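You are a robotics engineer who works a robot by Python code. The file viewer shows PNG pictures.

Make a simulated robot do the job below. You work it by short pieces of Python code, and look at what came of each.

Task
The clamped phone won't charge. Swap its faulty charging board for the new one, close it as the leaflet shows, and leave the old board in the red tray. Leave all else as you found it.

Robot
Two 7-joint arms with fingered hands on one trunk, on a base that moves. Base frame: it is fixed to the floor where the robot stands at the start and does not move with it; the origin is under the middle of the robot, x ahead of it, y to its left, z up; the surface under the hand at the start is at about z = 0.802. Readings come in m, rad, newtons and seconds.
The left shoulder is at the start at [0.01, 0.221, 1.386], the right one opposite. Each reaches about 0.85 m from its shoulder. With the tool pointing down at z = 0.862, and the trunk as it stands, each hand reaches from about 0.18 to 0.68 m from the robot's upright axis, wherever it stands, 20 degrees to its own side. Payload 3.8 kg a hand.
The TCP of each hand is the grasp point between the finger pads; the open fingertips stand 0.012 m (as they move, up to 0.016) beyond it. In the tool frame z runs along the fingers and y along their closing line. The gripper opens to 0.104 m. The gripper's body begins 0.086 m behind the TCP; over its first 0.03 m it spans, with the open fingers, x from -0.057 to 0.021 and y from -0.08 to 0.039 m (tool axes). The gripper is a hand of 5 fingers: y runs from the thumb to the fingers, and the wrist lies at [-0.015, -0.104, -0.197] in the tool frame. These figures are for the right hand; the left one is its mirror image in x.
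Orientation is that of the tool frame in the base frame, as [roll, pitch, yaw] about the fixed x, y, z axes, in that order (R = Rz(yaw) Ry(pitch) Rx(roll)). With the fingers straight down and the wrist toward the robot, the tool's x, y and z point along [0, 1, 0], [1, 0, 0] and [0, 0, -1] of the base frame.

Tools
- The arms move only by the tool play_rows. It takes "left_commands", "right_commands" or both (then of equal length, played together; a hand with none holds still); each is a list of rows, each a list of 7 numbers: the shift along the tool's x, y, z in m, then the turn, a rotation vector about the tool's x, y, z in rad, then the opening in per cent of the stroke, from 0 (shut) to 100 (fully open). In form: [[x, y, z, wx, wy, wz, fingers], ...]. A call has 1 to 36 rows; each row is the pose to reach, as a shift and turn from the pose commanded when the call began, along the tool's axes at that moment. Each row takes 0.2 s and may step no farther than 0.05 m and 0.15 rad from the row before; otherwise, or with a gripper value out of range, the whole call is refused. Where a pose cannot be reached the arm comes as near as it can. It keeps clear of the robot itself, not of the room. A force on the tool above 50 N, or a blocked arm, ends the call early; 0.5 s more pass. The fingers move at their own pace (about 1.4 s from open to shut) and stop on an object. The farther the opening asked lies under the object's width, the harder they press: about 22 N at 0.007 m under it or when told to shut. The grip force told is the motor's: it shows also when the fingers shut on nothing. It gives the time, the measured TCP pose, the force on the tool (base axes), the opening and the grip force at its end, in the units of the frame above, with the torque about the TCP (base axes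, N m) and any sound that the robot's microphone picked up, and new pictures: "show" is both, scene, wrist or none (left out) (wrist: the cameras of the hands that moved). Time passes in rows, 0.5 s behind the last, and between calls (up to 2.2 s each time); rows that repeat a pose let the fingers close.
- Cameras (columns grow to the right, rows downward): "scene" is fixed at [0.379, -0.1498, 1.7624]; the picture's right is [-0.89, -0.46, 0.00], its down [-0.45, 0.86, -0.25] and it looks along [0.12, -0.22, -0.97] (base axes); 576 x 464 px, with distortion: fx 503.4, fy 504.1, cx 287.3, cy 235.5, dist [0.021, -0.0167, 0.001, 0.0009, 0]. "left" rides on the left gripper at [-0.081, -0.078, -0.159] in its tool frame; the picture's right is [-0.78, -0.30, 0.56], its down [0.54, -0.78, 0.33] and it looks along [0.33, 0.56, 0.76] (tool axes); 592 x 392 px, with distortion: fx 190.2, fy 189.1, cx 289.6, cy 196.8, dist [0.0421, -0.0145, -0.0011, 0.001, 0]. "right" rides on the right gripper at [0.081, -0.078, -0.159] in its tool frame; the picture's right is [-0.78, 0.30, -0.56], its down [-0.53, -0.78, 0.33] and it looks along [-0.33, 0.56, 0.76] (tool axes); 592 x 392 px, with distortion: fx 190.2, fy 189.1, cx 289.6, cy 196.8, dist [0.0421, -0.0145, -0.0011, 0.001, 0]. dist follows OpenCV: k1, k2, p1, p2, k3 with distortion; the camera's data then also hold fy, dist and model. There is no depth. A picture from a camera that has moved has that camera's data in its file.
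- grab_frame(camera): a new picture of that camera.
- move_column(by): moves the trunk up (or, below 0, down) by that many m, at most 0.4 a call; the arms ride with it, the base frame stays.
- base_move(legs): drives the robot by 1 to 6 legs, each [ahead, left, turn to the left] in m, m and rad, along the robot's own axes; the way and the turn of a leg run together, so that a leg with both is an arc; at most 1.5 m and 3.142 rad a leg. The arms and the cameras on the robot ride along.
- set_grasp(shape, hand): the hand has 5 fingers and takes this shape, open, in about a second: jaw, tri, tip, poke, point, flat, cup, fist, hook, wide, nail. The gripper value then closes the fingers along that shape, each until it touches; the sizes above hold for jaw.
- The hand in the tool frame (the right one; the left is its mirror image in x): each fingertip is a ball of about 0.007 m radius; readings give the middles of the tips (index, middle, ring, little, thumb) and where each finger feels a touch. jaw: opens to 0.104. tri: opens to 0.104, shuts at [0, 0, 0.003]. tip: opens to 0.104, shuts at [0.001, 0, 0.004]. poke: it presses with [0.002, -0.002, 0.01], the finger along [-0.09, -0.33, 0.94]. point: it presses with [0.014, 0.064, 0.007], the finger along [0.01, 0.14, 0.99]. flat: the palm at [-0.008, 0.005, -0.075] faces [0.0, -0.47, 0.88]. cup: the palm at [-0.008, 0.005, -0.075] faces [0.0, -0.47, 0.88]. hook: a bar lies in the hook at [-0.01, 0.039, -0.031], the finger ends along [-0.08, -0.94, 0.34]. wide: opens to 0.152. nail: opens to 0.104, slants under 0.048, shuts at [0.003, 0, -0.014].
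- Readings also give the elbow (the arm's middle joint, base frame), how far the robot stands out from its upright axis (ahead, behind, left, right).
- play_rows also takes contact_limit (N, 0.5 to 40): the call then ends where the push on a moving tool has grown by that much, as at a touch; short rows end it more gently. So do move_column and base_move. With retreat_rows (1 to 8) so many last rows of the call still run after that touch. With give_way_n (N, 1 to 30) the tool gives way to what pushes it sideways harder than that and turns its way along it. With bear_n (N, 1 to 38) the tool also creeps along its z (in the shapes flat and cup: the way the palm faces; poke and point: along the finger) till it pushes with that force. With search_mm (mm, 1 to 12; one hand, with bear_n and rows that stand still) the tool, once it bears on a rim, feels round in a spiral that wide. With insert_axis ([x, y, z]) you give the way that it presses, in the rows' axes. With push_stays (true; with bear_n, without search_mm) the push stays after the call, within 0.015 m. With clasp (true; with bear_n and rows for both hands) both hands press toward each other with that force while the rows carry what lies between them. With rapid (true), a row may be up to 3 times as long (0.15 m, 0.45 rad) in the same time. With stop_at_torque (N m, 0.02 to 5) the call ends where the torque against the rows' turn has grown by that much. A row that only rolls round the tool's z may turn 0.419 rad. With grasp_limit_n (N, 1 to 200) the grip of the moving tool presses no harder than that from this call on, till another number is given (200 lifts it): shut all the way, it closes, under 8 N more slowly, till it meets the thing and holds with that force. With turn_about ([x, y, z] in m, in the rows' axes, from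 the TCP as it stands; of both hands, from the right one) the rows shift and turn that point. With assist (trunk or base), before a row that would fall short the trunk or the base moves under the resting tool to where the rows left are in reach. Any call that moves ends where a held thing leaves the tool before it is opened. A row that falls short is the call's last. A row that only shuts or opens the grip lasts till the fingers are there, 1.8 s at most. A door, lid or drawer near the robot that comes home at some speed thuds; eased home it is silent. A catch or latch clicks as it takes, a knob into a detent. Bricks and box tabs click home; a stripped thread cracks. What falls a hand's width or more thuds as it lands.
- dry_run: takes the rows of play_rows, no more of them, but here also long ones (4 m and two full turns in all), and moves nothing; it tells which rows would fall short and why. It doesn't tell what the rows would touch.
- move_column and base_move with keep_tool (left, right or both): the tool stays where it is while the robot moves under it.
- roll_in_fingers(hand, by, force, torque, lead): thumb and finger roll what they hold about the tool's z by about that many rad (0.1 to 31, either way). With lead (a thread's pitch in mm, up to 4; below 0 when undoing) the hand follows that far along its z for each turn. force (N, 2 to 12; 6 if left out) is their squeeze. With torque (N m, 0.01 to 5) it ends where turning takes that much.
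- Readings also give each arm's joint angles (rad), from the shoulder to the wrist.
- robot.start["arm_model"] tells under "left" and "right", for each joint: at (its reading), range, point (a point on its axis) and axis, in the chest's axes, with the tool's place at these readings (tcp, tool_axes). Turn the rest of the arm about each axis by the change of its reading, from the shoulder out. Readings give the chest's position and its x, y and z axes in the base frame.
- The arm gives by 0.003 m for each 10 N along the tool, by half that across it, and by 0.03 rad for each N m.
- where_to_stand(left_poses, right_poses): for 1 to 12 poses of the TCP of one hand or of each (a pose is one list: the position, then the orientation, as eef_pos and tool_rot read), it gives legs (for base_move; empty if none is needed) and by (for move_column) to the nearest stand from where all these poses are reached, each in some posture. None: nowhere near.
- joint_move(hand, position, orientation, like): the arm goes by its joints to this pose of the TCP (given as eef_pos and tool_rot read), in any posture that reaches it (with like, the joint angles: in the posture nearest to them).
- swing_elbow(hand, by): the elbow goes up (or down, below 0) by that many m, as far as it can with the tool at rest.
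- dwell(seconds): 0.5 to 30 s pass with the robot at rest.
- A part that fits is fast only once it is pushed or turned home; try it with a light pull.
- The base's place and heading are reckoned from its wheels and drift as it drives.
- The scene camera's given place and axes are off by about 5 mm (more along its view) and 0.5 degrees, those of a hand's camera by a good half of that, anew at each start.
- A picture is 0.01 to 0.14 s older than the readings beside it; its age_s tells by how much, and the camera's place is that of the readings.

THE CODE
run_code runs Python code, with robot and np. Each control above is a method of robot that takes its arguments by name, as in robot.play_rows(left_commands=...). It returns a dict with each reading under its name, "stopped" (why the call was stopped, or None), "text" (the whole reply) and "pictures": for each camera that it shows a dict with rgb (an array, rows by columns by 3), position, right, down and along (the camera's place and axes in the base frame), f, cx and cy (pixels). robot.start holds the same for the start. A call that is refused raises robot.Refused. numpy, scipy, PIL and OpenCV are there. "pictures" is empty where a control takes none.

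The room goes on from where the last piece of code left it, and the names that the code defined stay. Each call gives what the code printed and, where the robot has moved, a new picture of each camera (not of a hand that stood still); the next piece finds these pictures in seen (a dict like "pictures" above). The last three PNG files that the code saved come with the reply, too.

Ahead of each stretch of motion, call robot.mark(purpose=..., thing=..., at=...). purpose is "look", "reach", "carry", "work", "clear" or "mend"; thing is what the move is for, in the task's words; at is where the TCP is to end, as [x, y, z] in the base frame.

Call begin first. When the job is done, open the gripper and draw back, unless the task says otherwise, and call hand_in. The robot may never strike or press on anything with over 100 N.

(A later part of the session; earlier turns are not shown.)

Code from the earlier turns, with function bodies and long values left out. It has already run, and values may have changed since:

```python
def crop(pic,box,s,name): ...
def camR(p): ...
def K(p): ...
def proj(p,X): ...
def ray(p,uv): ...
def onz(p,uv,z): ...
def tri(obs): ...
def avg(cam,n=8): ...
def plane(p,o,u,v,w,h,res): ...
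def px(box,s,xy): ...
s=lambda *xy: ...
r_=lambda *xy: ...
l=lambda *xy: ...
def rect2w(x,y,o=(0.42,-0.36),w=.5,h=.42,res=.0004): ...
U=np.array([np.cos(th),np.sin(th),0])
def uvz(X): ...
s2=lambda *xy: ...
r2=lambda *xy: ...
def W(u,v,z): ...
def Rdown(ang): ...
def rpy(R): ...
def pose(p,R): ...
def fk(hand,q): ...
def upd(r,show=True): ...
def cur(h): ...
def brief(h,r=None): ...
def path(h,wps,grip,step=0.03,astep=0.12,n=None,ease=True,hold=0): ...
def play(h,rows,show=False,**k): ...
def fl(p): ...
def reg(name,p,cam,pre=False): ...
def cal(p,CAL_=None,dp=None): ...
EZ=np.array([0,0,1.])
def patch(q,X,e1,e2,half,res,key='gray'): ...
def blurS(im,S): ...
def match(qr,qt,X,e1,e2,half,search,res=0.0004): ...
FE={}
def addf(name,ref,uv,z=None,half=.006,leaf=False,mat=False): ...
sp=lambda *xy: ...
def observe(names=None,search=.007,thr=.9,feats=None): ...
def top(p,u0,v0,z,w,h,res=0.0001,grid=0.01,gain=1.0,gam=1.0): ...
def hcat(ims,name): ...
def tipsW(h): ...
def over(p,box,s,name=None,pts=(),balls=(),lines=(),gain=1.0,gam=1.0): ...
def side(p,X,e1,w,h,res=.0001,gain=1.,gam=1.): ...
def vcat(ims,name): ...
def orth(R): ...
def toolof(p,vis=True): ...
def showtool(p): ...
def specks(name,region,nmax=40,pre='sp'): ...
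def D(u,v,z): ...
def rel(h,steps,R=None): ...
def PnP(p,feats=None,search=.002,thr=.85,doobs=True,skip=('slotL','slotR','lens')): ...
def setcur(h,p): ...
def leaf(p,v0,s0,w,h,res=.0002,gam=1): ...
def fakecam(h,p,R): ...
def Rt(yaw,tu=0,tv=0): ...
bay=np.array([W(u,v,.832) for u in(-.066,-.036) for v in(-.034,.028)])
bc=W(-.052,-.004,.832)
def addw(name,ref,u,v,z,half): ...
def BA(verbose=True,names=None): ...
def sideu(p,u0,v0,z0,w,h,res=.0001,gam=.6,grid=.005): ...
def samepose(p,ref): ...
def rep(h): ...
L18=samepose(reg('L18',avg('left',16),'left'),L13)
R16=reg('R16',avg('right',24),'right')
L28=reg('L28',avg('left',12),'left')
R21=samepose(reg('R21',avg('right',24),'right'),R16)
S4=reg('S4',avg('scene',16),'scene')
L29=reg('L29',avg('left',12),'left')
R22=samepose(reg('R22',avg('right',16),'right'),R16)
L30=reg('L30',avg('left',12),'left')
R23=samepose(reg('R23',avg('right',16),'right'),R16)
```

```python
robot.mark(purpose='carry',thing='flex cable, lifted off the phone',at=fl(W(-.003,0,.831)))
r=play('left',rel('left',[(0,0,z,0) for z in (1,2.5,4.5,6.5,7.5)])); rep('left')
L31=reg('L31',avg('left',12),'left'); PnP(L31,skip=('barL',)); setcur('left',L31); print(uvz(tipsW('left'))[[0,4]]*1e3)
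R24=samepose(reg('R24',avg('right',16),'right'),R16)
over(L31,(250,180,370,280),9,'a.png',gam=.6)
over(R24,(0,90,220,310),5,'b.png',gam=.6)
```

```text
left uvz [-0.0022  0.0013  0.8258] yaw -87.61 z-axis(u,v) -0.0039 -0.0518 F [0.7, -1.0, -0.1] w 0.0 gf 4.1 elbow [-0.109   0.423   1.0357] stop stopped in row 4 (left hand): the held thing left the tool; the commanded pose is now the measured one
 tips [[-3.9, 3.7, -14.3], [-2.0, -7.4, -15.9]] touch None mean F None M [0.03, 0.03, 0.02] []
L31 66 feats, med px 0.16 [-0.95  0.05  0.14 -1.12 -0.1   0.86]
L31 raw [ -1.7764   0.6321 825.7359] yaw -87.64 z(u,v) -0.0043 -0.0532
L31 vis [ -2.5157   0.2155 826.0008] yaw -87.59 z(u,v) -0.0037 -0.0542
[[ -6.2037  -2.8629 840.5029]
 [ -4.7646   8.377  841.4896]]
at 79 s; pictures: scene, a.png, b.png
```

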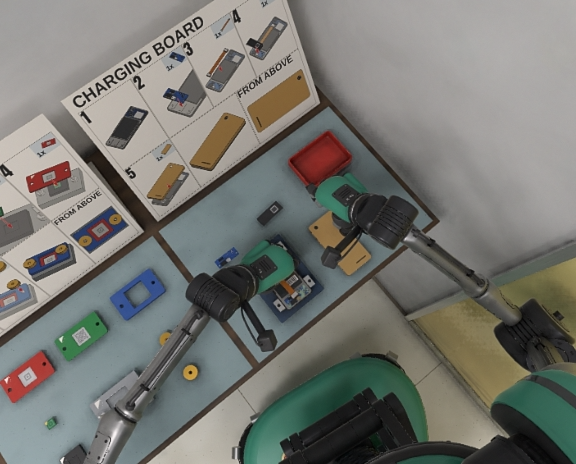

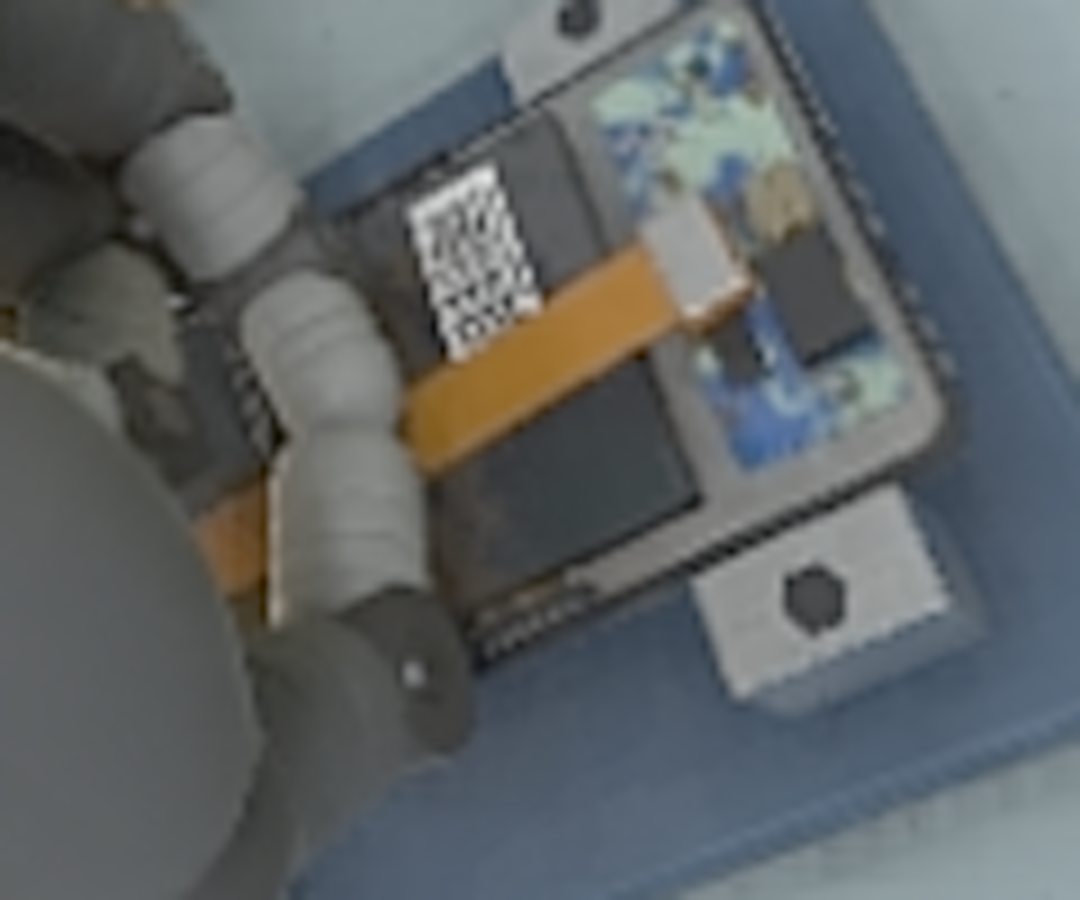

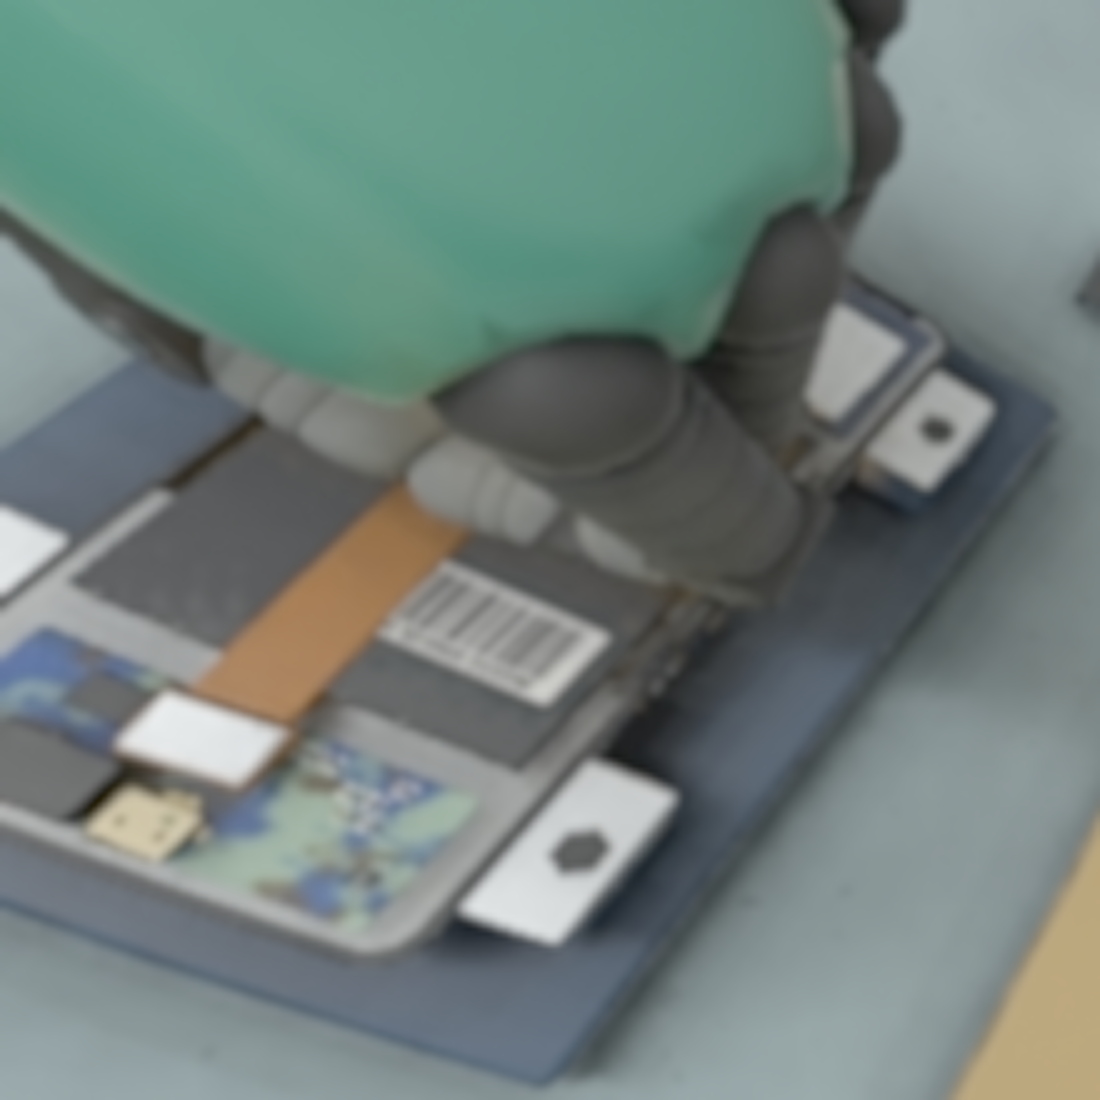

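```python
RF=Rt(-86.5,0,-3)
tgt=W(.0365,.0026,.8305)
robot.mark(purpose='mend',thing='flex cable: take it by its upper plug',at=fl(tgt))
r=play('left',path('left',[(W(.002,.0005,.832),RF),(W(.03,.002,.833),RF),(tgt,RF)],(0,15,.15,.6),step=.01,hold=1)); rep('left')
L32=reg('L32',avg('left',12),'left'); PnP(L32,skip=('barL',)); setcur('left',L32); print(uvz(tipsW('left'))[[0,4]]*1e3)
R25=samepose(reg('R25',avg('right',16),'right'),R16)
over(L32,(250,180,400,310),8,'a.png',gam=.6,balls=tipsW('left')[[0,4]])
hcat([top(p,-.003,.002,.8333,.04,.11,.0001,grid=.005,gam=.6) for p in (L32,R25)],'b.png')
```

```text
left uvz [0.036  0.0028 0.8299] yaw -86.23 z-axis(u,v) -0.0025 -0.0528 F [0.0, -0.2, -0.2] w 0.0158 gf 0.0 elbow [-0.1029  0.4141  1.0389] stop None
 tips [[-2.6, 15.9, -13.1], [-3.1, -15.9, -15.2]] touch None mean F None M [-0.01, 0.02, -0.02] []
L32 67 feats, med px 0.15 [-1.28  0.43 -0.28  1.05 -0.17  0.87]
L32 raw [ 36.947    2.0529 831.1911] yaw -86.37 z(u,v) -0.0031 -0.0552
L32 vis [ 35.6306   2.1749 830.8067] yaw -86.32 z(u,v) -0.0033 -0.0542
[[ 34.0991 -13.1255 844.7613]
 [ 31.5681  18.6446 845.1491]]
at 81 s; pictures: scene, left, a.png, b.png
```

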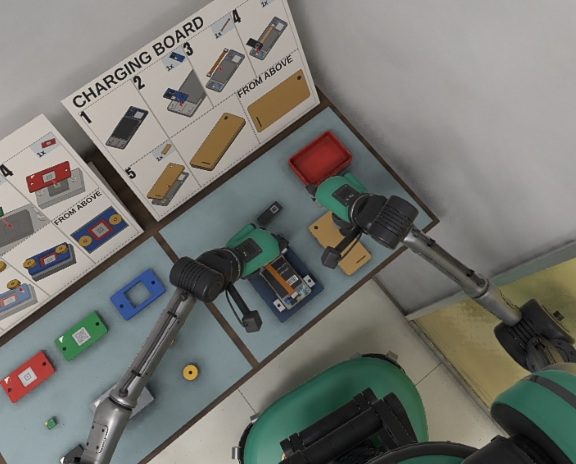

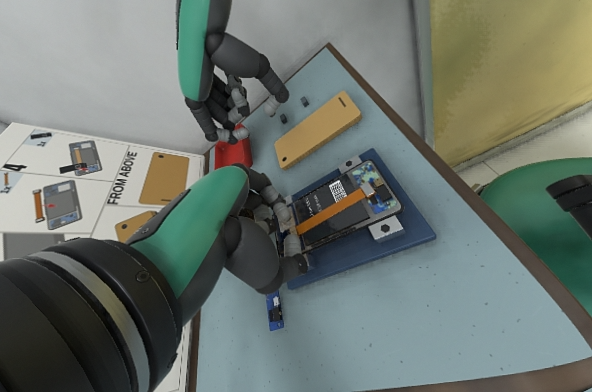

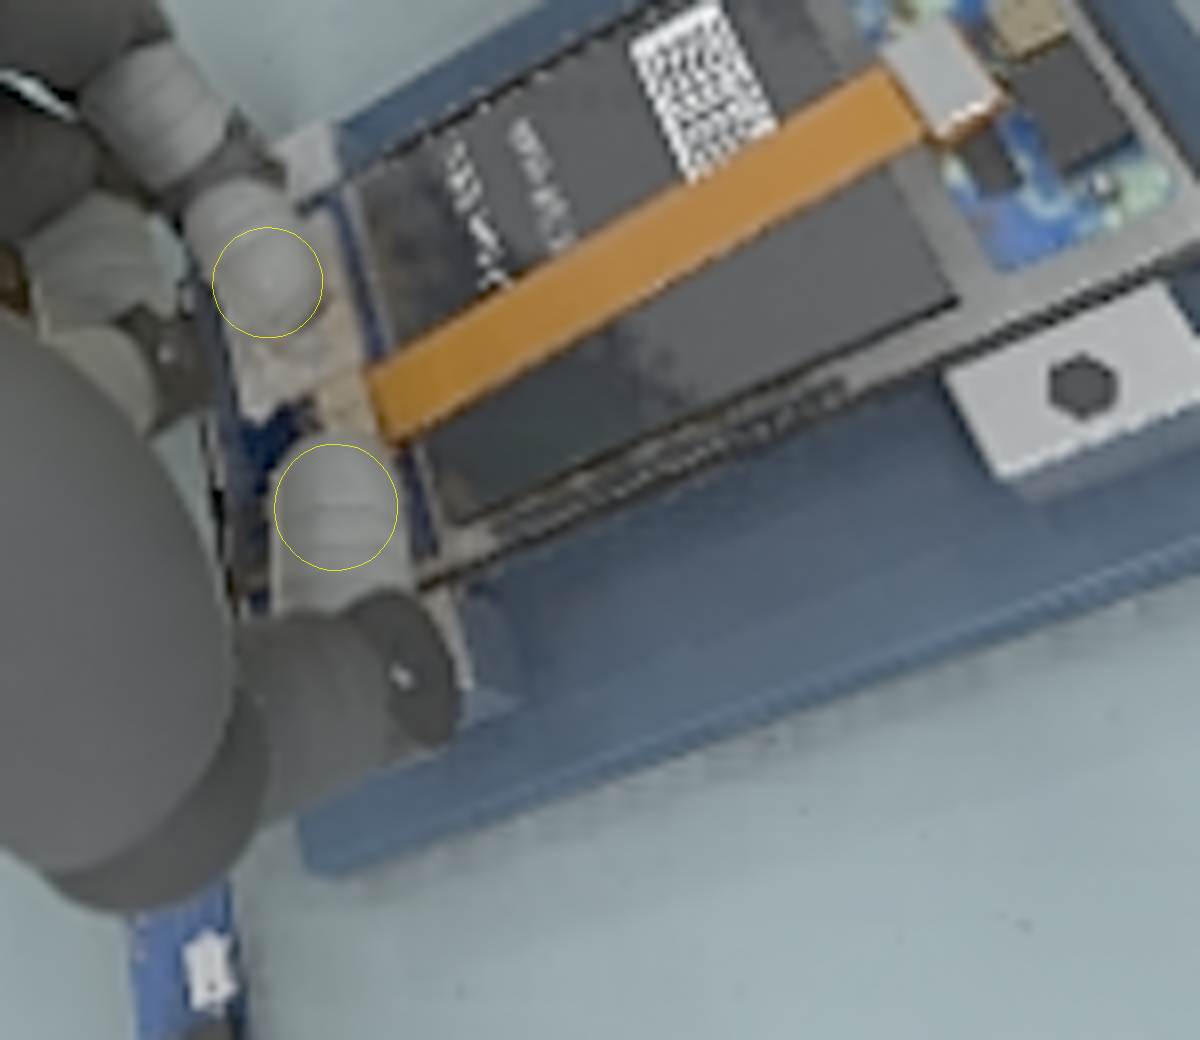

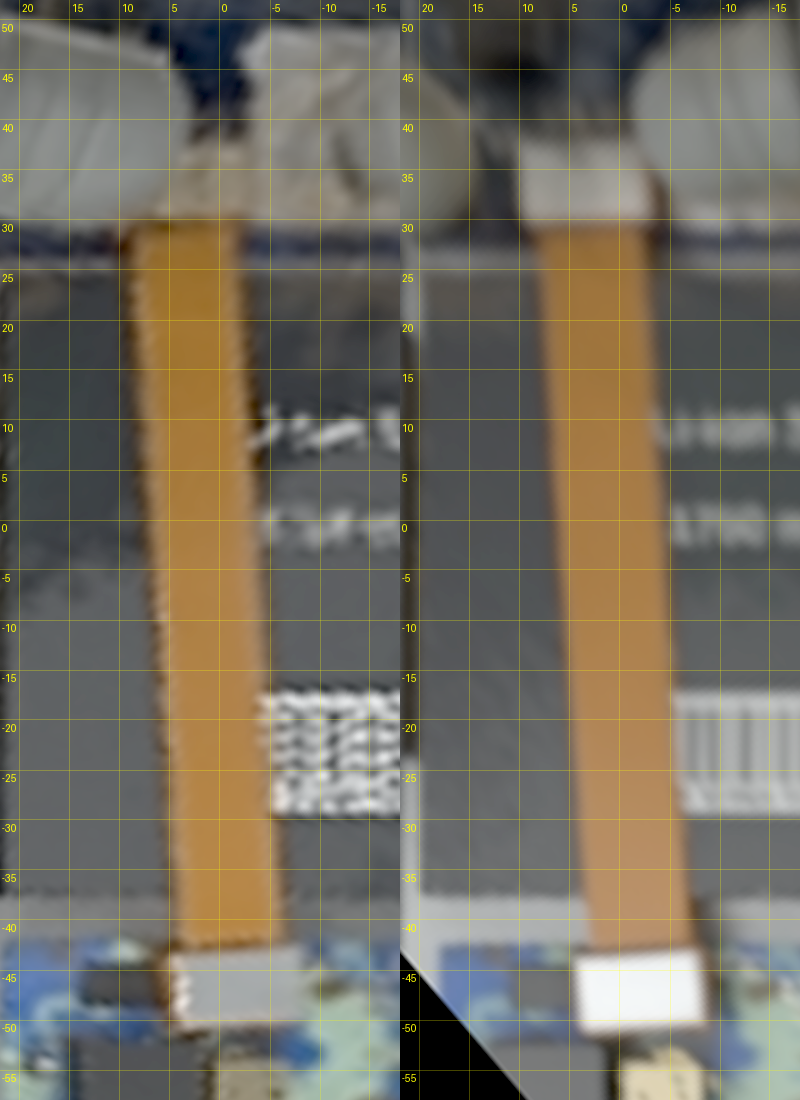

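```python
r=play('left',rel('left',[(1.3,.8,-z,15) for z in (2,4,5,6,7,8,9)]),contact_limit=1.8); rep('left')
L33=reg('L33',avg('left',8),'left'); PnP(L33,skip=('barL','txt1')); setcur('left',L33); print(uvz(tipsW('left'))[[0,4]]*1e3)
R26=samepose(reg('R26',avg('right',16),'right'),R16)
hcat([top(p,.03,.003,.8333,.05,.04,.00007,grid=.005,gam=.6) for p in (L33,R26)],'b.png')
```

```text
left uvz [0.0374 0.0031 0.8232] yaw -86.23 z-axis(u,v) -0.0025 -0.0528 F [0.0, 0.0, 0.6] w 0.0158 gf 0.0 elbow [-0.0991  0.4103  1.0334] stop stopped in row 7 (left hand): the force on the tool changed by as much as was asked; the commanded pose now lies on the row's line, as far along as the tool got
 tips [[-2.8, 14.7, -13.9], [-3.1, -15.9, -15.2]] touch [[-0.0073, 0.0115, -0.0069], None, None, None, None] mean F None M [0.03, 0.03, -0.01] []
L33 61 feats, med px 0.15 [-0.34 -1.12  1.12  0.74 -0.77 -0.25]
L33 raw [ 37.2423   3.6057 822.8417] yaw -86.27 z(u,v) -0.0036 -0.0552
L33 vis [ 37.422    2.5736 823.9192] yaw -86.29 z(u,v) -0.0032 -0.0543
[[ 35.6231 -11.5002 838.6104]
 [ 33.3502  19.0424 838.2599]]
at 82 s; pictures: scene, left, b.png
```

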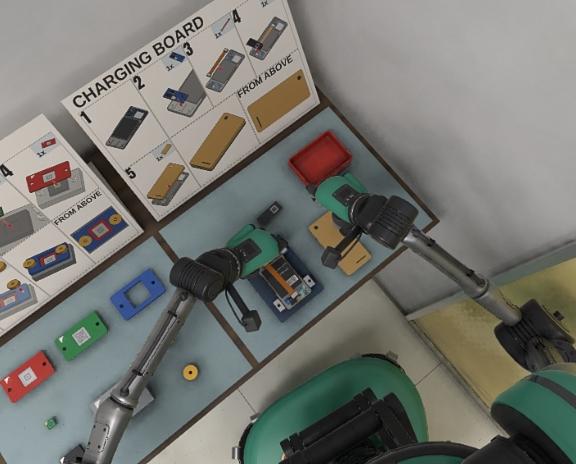

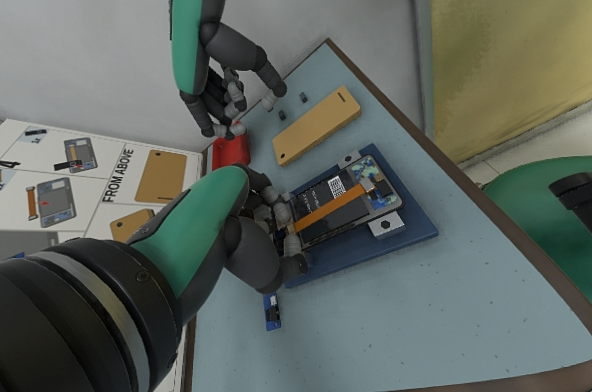

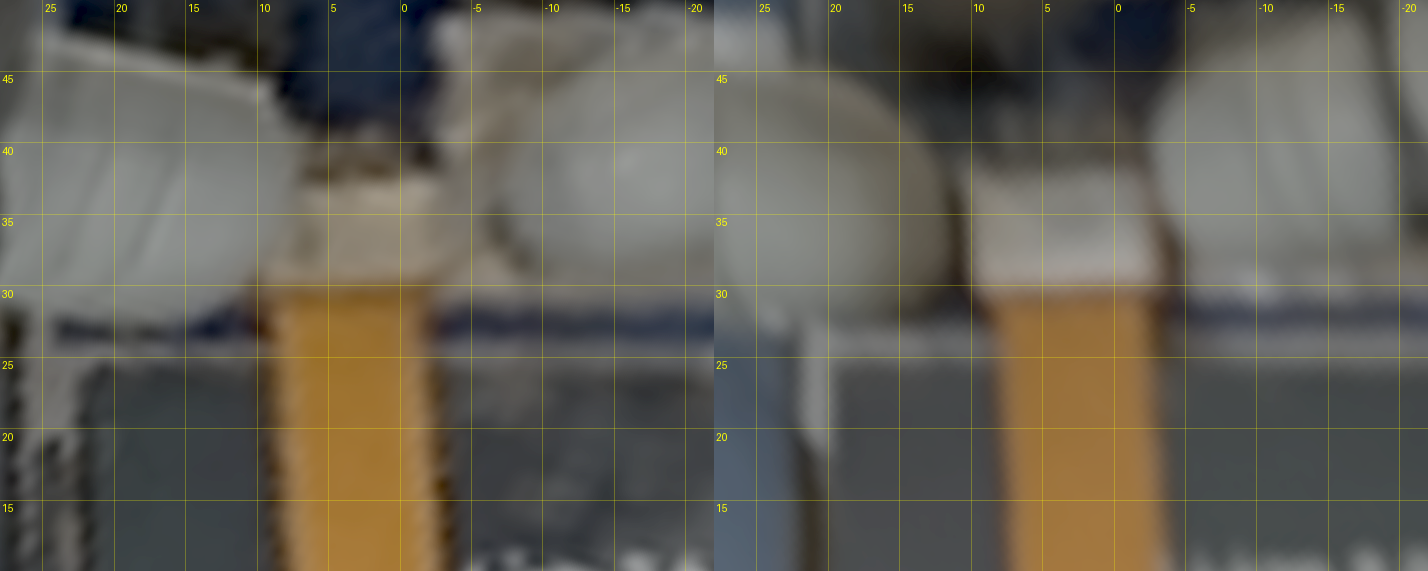

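```python
r=play('left',rel('left',[(0,.3,.2,0)]*4),grasp_limit_n=5); rep('left')
L34=reg('L34',avg('left',8),'left'); PnP(L34,skip=('barL','txt1')); setcur('left',L34)
R27=samepose(reg('R27',avg('right',16),'right'),R16)
hcat([top(p,-.003,.002,.8333,.04,.11,.0001,grid=.005,gam=.6) for p in (L34,R27)],'b.png')
```

```text
left uvz [0.0366 0.0038 0.8241] yaw -86.23 z-axis(u,v) -0.0025 -0.0528 F [-0.6, -0.1, 1.7] w 0.0071 gf 5.4 elbow [-0.1017  0.4148  1.0347] stop None
 tips [[-4.1, 10.2, -12.5], [-3.1, -14.2, -14.6]] touch [[-0.0005, 0.0057, -0.0075], None, None, None, [0.0003, -0.0079, -0.0077]] mean F [0.26, -0.15, 0.86] M [0.0, 0.01, -0.01] []
L34 71 feats, med px 0.13 [-0.06 -0.09  0.39  1.    0.62 -0.94]
L34 raw [ 37.7333   3.8236 824.3385] yaw -86.24 z(u,v) -0.0020 -0.0547
L34 vis [ 37.4855   3.7437 824.5888] yaw -86.29 z(u,v) -0.0030 -0.0540
at 84 s; pictures: scene, left, b.png
```

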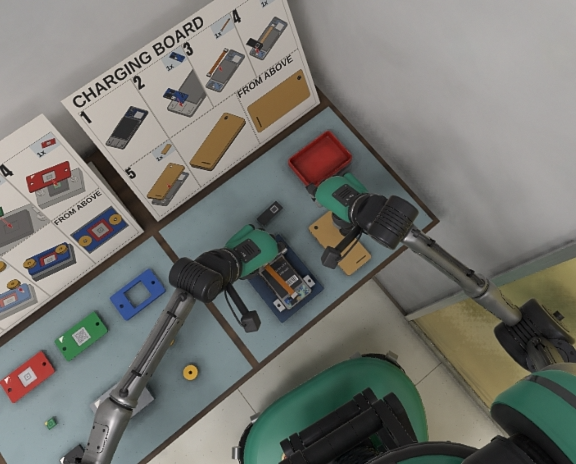

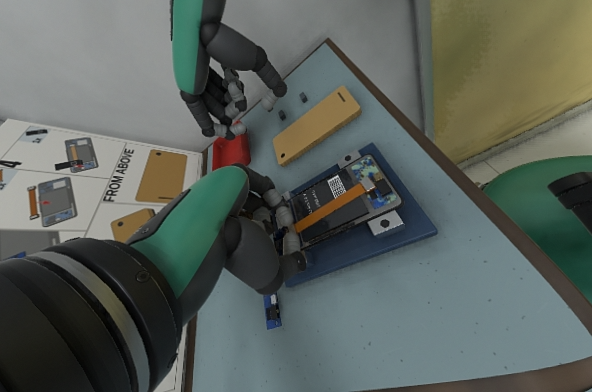

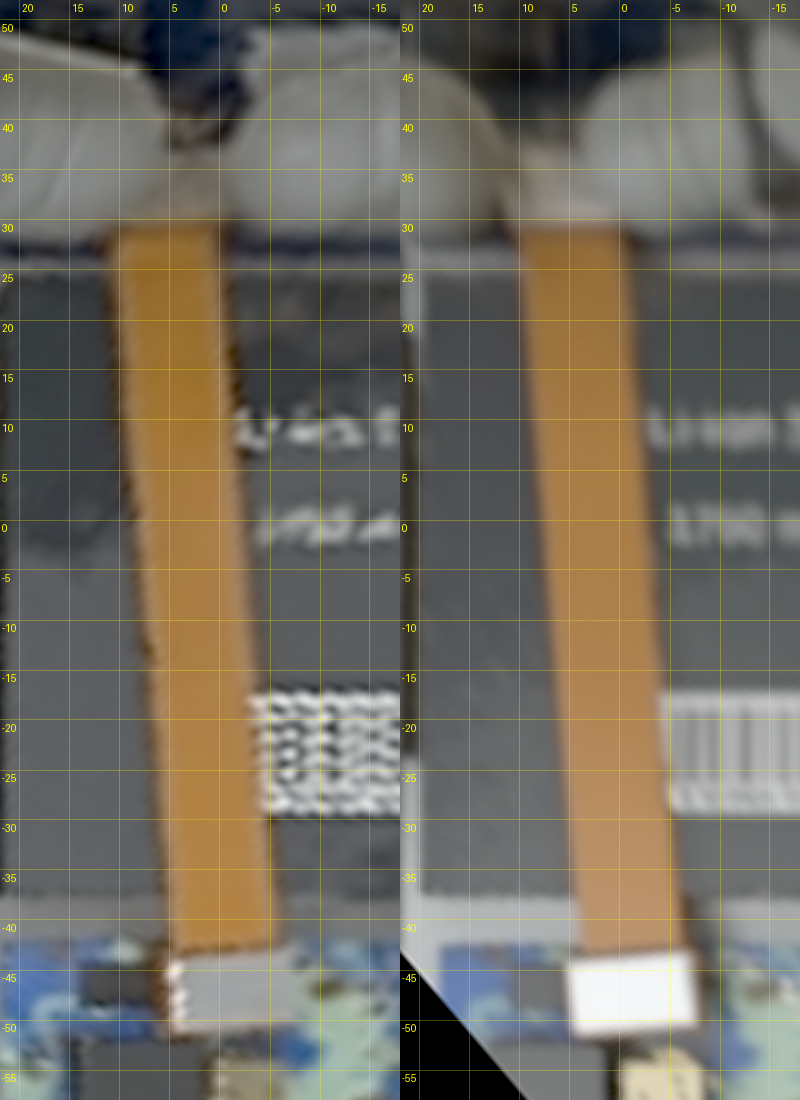

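```python
robot.mark(purpose='carry',thing='flex cable, lifted off the phone',at=fl(W(.0375,.0037,.8325)))
r=play('left',rel('left',[(0,0,z,0) for z in (1,2.5,4.5,6.5,8)])); rep('left')
L35=reg('L35',avg('left',8),'left'); PnP(L35,skip=('barL','txt1')); setcur('left',L35)
R28=samepose(reg('R28',avg('right',16),'right'),R16)
hcat([top(p,-.003,.002,.8405,.04,.11,.0001,grid=.005,gam=.6) for p in (L35,R28)],'b.png')
```

```text
left uvz [0.0378 0.0034 0.8315] yaw -86.23 z-axis(u,v) -0.0025 -0.0528 F [-0.3, -0.2, 0.4] w 0.0072 gf 4.7 elbow [-0.1017  0.4131  1.0373] stop None
 tips [[-4.1, 10.2, -12.5], [-3.1, -14.2, -14.6]] touch [[-0.0003, 0.0052, -0.0086], None, None, None, [-0.0002, -0.0074, -0.0079]] mean F None M [0.04, 0.01, 0.0] []
L35 55 feats, med px 0.13 [-1.25  0.09 -1.12 -0.75  0.06  1.52]
L35 raw [ 38.509    3.3553 833.5742] yaw -86.37 z(u,v) -0.0032 -0.0526
L35 vis [ 37.4917   2.9657 832.5378] yaw -86.28 z(u,v) -0.0029 -0.0534
at 85 s; pictures: scene, left, b.png
```

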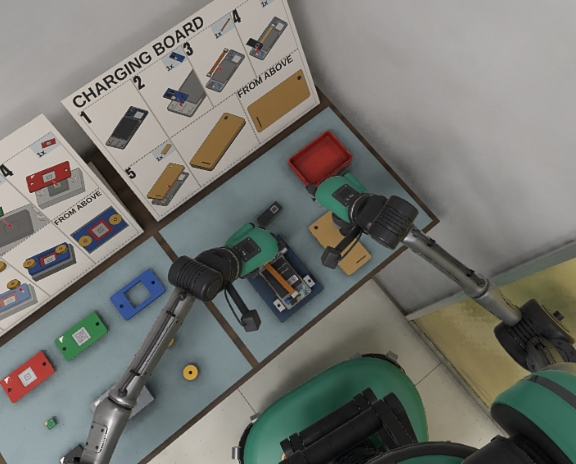

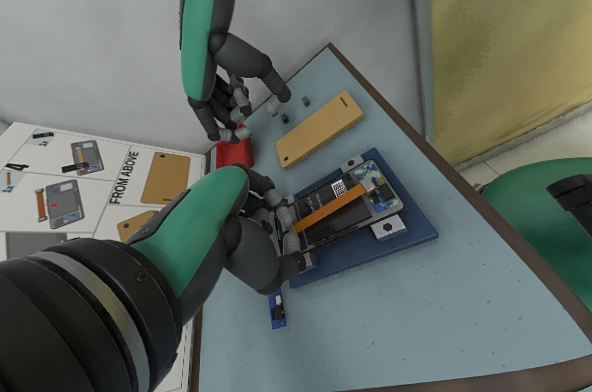

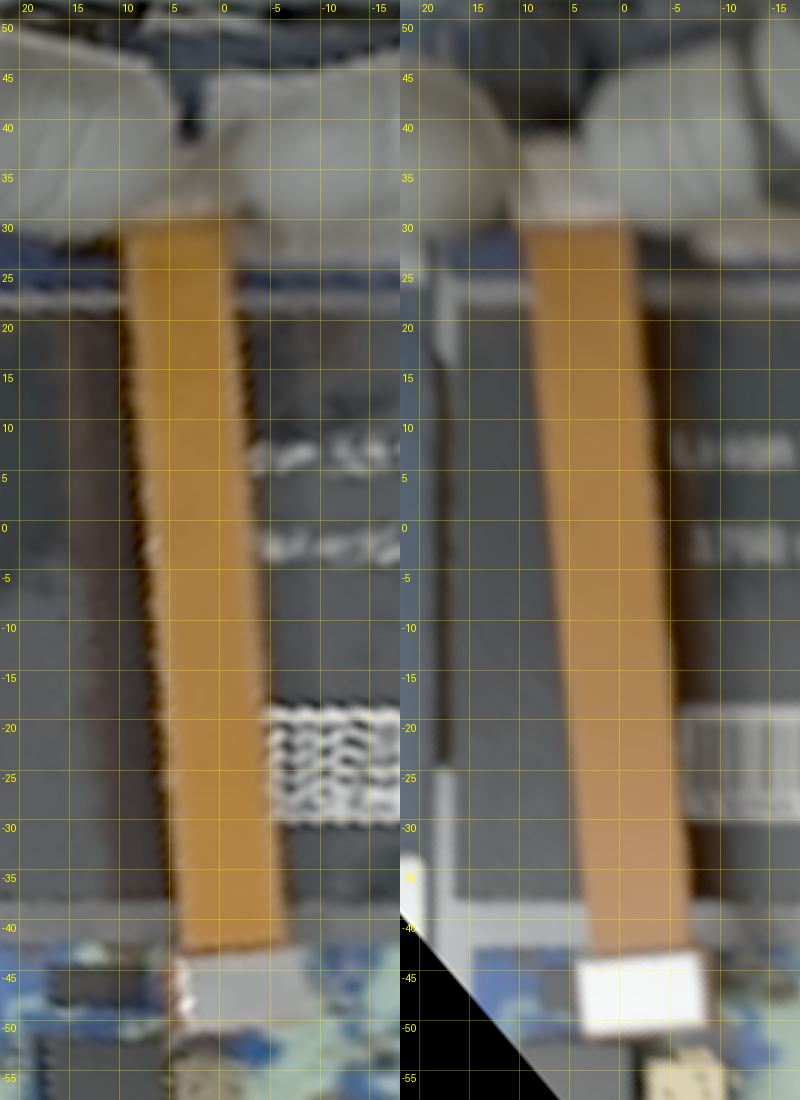

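```python
def spheres(h,p,R,flex=False):
    s_=[([.081,-.078,-.165],.035),([.04,-.08,-.17],.025),([-.015,-.104,-.197],.06),([-.017,-.06,-.14],.05),([-.017,-.015,-.09],.048),([-.01,.03,-.06],.028),([-.035,.025,-.065],.025),([.003,.04,-.025],.018),([.005,-.045,-.02],.018),([.003,0,-.014],.018),([.005,-.055,-.06],.025)]
    out=[(p+R@(np.array(c)*([-1,1,1] if h=='left' else [1,1,1])),r) for c,r in s_]
    if flex: out+=[(p+R@np.array([-x,0,-.008]),.01) for x in(.02,.04,.06,.085)]
    return np.array([o[0] for o in out]),np.array([o[1] for o in out])
RB=Rt(-.5,-6,0)
Rpath=[spheres('right',W(*x),RB) for x in [(-.057,-.007,.823),(-.057,-.007,.85),(-.02,.0,.86),(.03,.02,.86),(.09,.05,.84),(.09,.05,.797)]]
Rc=np.vstack([a for a,b in Rpath]); Rr=np.concatenate([b for a,b in Rpath])
best=[]
for yaw in range(-90,-20,10):
  for tu in (0,10,20):
    for tv in (-3,-10,-20):
      R=Rt(yaw,tu,tv)
      for u in np.arange(-.04,.16,.02):
        for v in np.arange(.1,.3,.01):
          p=W(u,v,.85); c_,r_2=spheres('left',p,R,True)
          if (c_[:,2]-r_2).min()<.818: continue
          cl=(np.linalg.norm(c_[:,None]-Rc[None],axis=2)-r_2[:,None]-Rr[None]).min()
          if cl<.025: continue
          q=fakecam('left',p,R); uv=proj(q,bay)
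          if uv[:,0].max()>565 or uv[:,1].min()<35 or uv[:,1].max()>372 or uv[:,0].min()<330: continue
          J=np.c_[proj(q,bc+.001*U)[0]-proj(q,bc)[0],proj(q,bc+.001*EZ)[0]-proj(q,bc)[0]]
          best.append((round(np.sqrt(abs(np.linalg.det(J))),2),yaw,tu,tv,round(u,2),round(v,2),round(cl,3),np.round(uvz(q['position'])[0],3),np.round(uv.mean(0))))
best.sort(key=lambda b:-b[0])
for b in best[:8]: print(*b)
for b in [b for b in best if b[2]<=10 and b[3]>=-10][:4]: print(*b)
vcat([top(p,-.05,-.004,z,.075,.03,.00007,grid=.005,gam=.6) for p,z in ((L35,.8292),(R28,.8292),(L18,.832))],'a.png')
```

```text
1.4 -40 20 -20 0.06 0.19 0.031 [-0.099  0.225  0.957] [516.  97.]
1.39 -50 20 -20 0.08 0.18 0.029 [-0.078  0.234  0.95 ] [500.  76.]
1.39 -40 20 -20 0.06 0.2 0.039 [-0.099  0.235  0.957] [518.  90.]
1.39 -30 20 -10 0.02 0.21 0.035 [-0.137  0.203  0.966] [511.  74.]
1.38 -40 10 -10 0.06 0.2 0.03 [-0.078  0.214  0.987] [514.  72.]
1.38 -30 20 -10 0.02 0.2 0.027 [-0.137  0.193  0.966] [505.  83.]
1.37 -50 10 -20 0.1 0.17 0.03 [-0.037  0.228  0.976] [523.  99.]
1.37 -50 20 -20 0.08 0.19 0.036 [-0.078  0.244  0.95 ] [501.  70.]
1.38 -40 10 -10 0.06 0.2 0.03 [-0.078  0.214  0.987] [514.  72.]
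1.32 -40 0 -10 0.08 0.19 0.028 [-0.032  0.206  1.009] [529.  98.]
1.31 -40 0 -10 0.08 0.2 0.036 [-0.032  0.216  1.009] [532.  90.]
1.31 -40 0 -10 0.08 0.21 0.044 [-0.032  0.226  1.009] [534.  82.]
at 85 s; pictures: a.png
```

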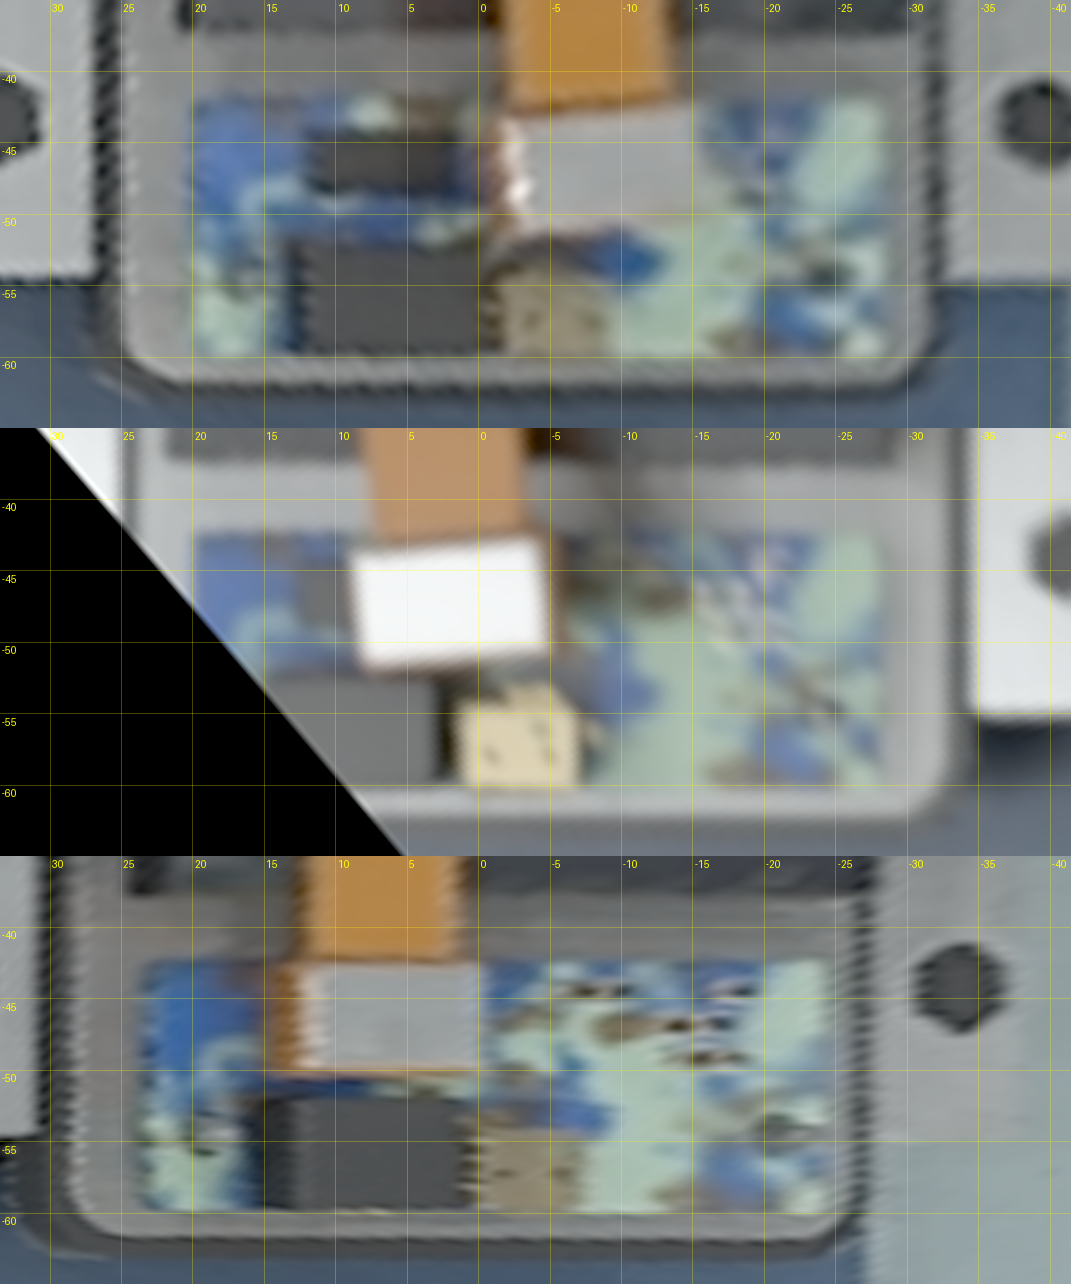

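```python
FLX=dict(L34=toolof(L34),L35=toolof(L35))
OBS2=(W(.06,.20,.85),Rt(-40,10,-10))
rows=path('left',[(W(.039,.012,.853),Rt(-84,0,-3)),(W(.05,.11,.865),Rt(-62,5,-6)),OBS2],0,step=.018,astep=.08)
d=robot.dry_run(left_commands=rows); print(len(rows),d['text'][:100])
if d['text'].startswith('every row'):
    robot.mark(purpose='carry',thing='flex cable, held aside while the board is swapped',at=fl(OBS2[0]))
    r=play('left',rows); rep('left')
    L36=reg('L36',avg('left',16),'left'); PnP(L36,skip=()); setcur('left',L36)
    R29=samepose(reg('R29',avg('right',24),'right'),R16); S5=reg('S5',avg('scene',16),'scene')
    vcat([top(p,-.05,-.004,.8292,.075,.032,.00007,grid=.005,gam=.6) for p in (L36,R29)],'a.png')
    over(L36,(250,170,430,300),7,'b.png',gam=.7)
    top(L36,.096,.052,.8028,.07,.04,.00007,grid=.005,gam=.8).save('c.png')
```

```text
14 every row is in reach
left fingertips at the last pose, as now bent (base frame): [[0.603, -0.136, 0
left uvz [0.0612 0.2005 0.851 ] yaw -40.17 z-axis(u,v) 0.1744 -0.1702 F [1.1, -0.6, -0.2] w 0.0072 gf 5.6 elbow [-0.2256  0.5748  1.0839] stop None
 tips [[-4.1, 10.2, -12.5], [-3.1, -14.2, -14.6]] touch [[0.0009, 0.0046, -0.0079], None, None, None, [0.0006, -0.0078, -0.0089]] mean F None M [0.02, -0.04, 0.01] []
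L36 71 feats, med px 0.15 [ 0.27 -0.16 -0.51 -0.39 -0.45 -1.37]
L36 raw [ 60.3105 200.581  850.1772] yaw -40.12 z(u,v) 0.1750 -0.1715
L36 vis [ 60.6813 200.3273 849.7457] yaw -40.21 z(u,v) 0.1753 -0.1719
at 89 s; pictures: scene, left, a.png, b.png, c.png
```

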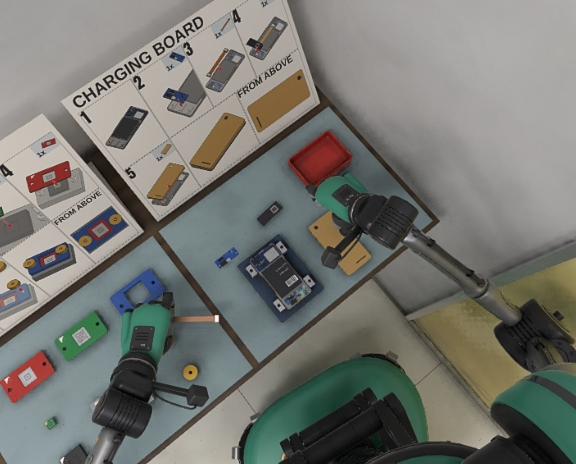

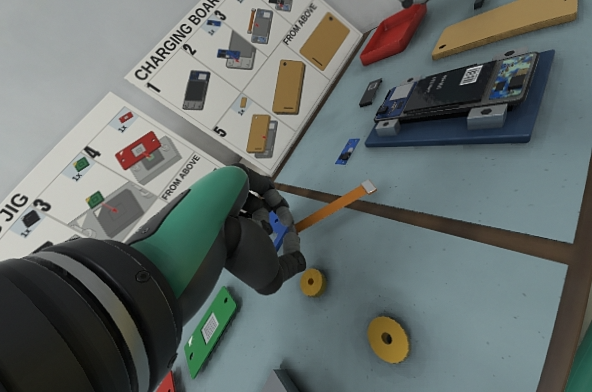

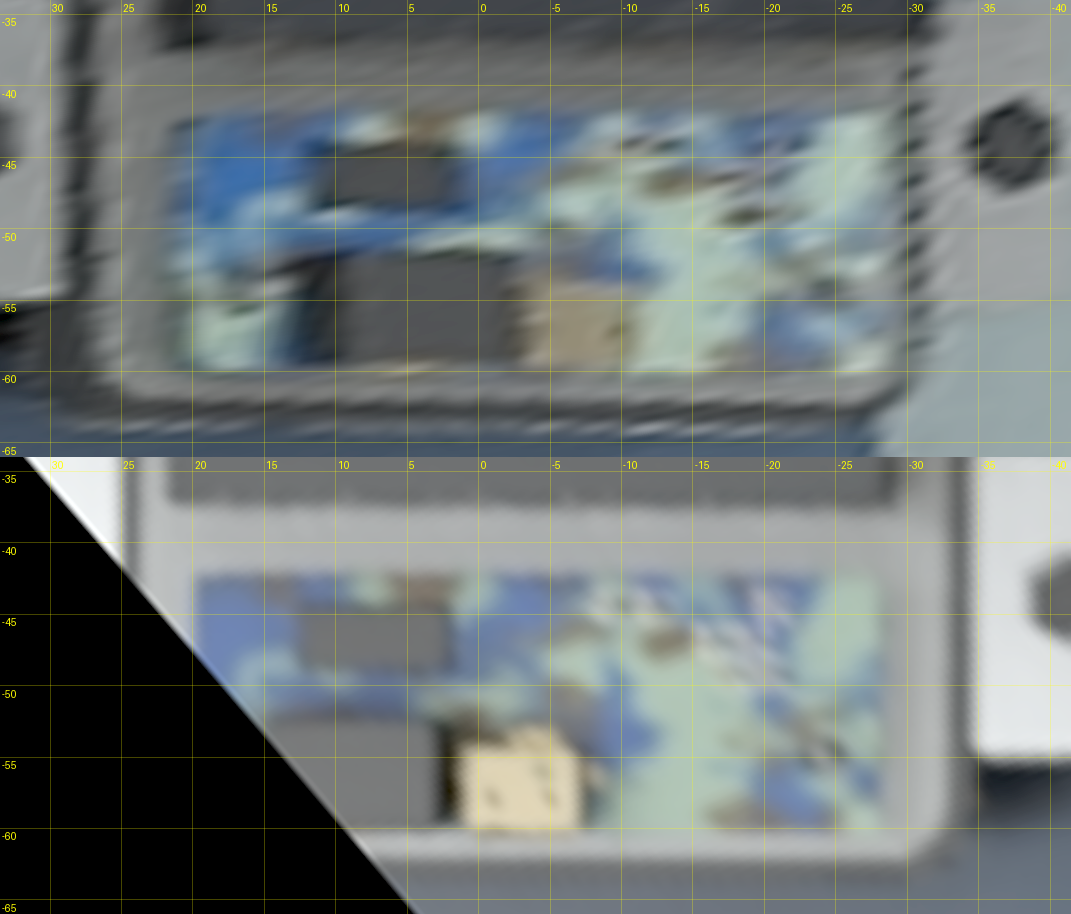

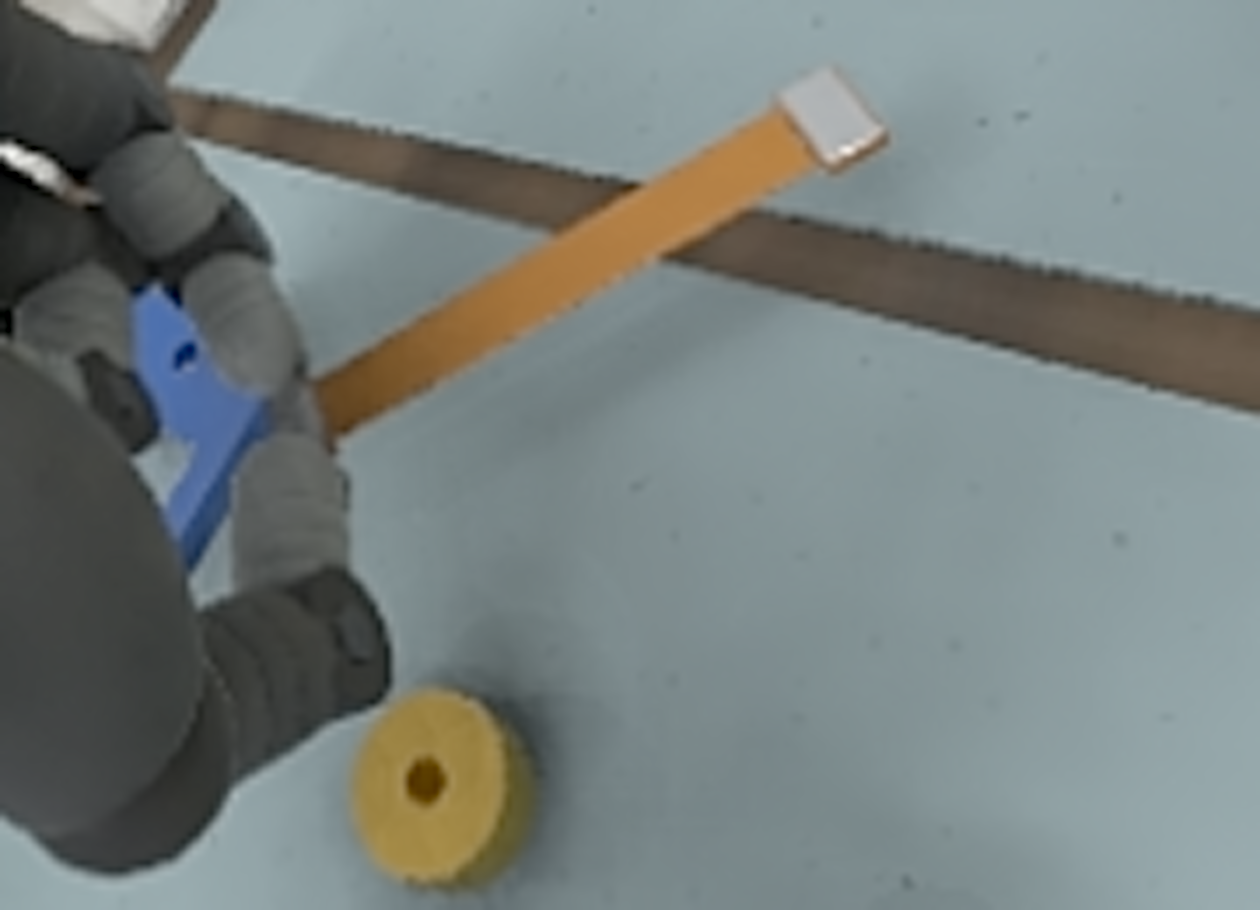

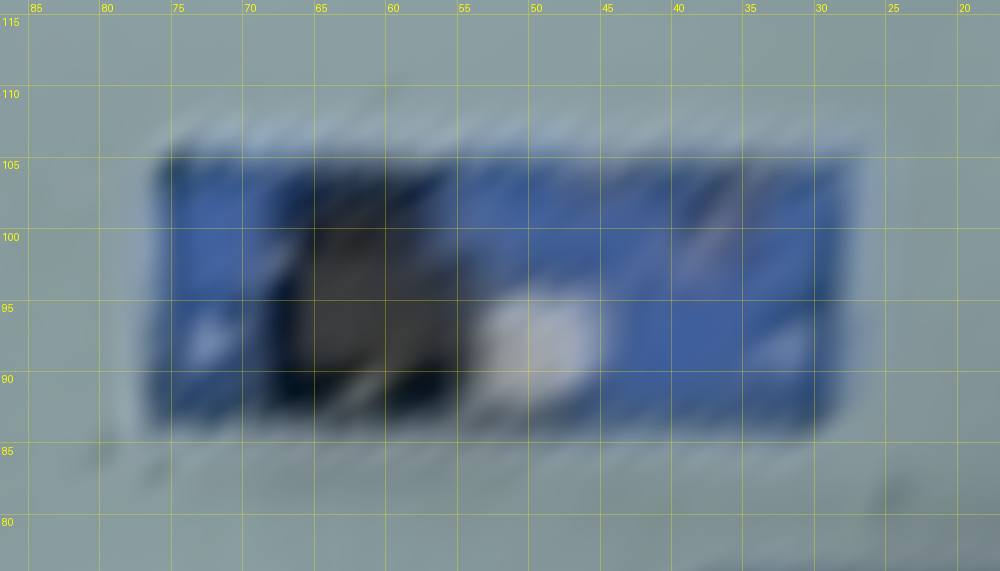

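```python
setcur('right',R16)
RB=Rt(-.5,6,0)
tgt=W(-.055,.0045,.831)
rows=path('right',[(W(-.045,-.02,.855),RB),(tgt,RB)],(31,8.5,0,.6),step=.022)
d=robot.dry_run(right_commands=rows); print(len(rows),d['text'][:100])
if d['text'].startswith('every row'):
    robot.mark(purpose='reach',thing='faulty charging board',at=fl(tgt))
    r=play('right',rows); rep('right')
    L37=samepose(reg('L37',avg('left',12),'left'),L36); R30=reg('R30',avg('right',16),'right'); PnP(R30,skip=()); setcur('right',R30); print(uvz(tipsW('right'))[[0,4]]*1e3)
    sideu(L37,-.05,.008,.842,.07,.04,.00006).save('a.png')
    over(R30,(230,180,330,280),9,'b.png',gam=.6,balls=tipsW('right')[[0,4]])
```

```text
11 every row is in reach
right fingertips at the last pose, as now bent (base frame): [[0.44, -0.269, 0
right uvz [-0.0537  0.0042  0.8298] yaw -0.56 z-axis(u,v) 0.1024 0.0020 F [-0.1, -0.8, -0.1] w 0.0087 gf 0.0 elbow [-0.404  -0.2065  0.8805] stop None
 tips [[4.3, 12.0, -12.9], [2.7, -13.1, -15.0]] touch None mean F None M [-0.01, -0.03, 0.01] []
R30 56 feats, med px 0.13 [-0.12 -0.11  0.54  0.63  1.02 -0.16]
R30 raw [-53.1454   4.2794 830.0251] yaw -0.73 z(u,v) 0.1040 0.0007
R30 vis [-53.4047   4.1435 830.4375] yaw -0.74 z(u,v) 0.1028 0.0008
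[[-42.7412   8.2777 844.5122]
 [-67.9424   6.9992 844.017 ]]
at 91 s; pictures: scene, right, a.png, b.png
```

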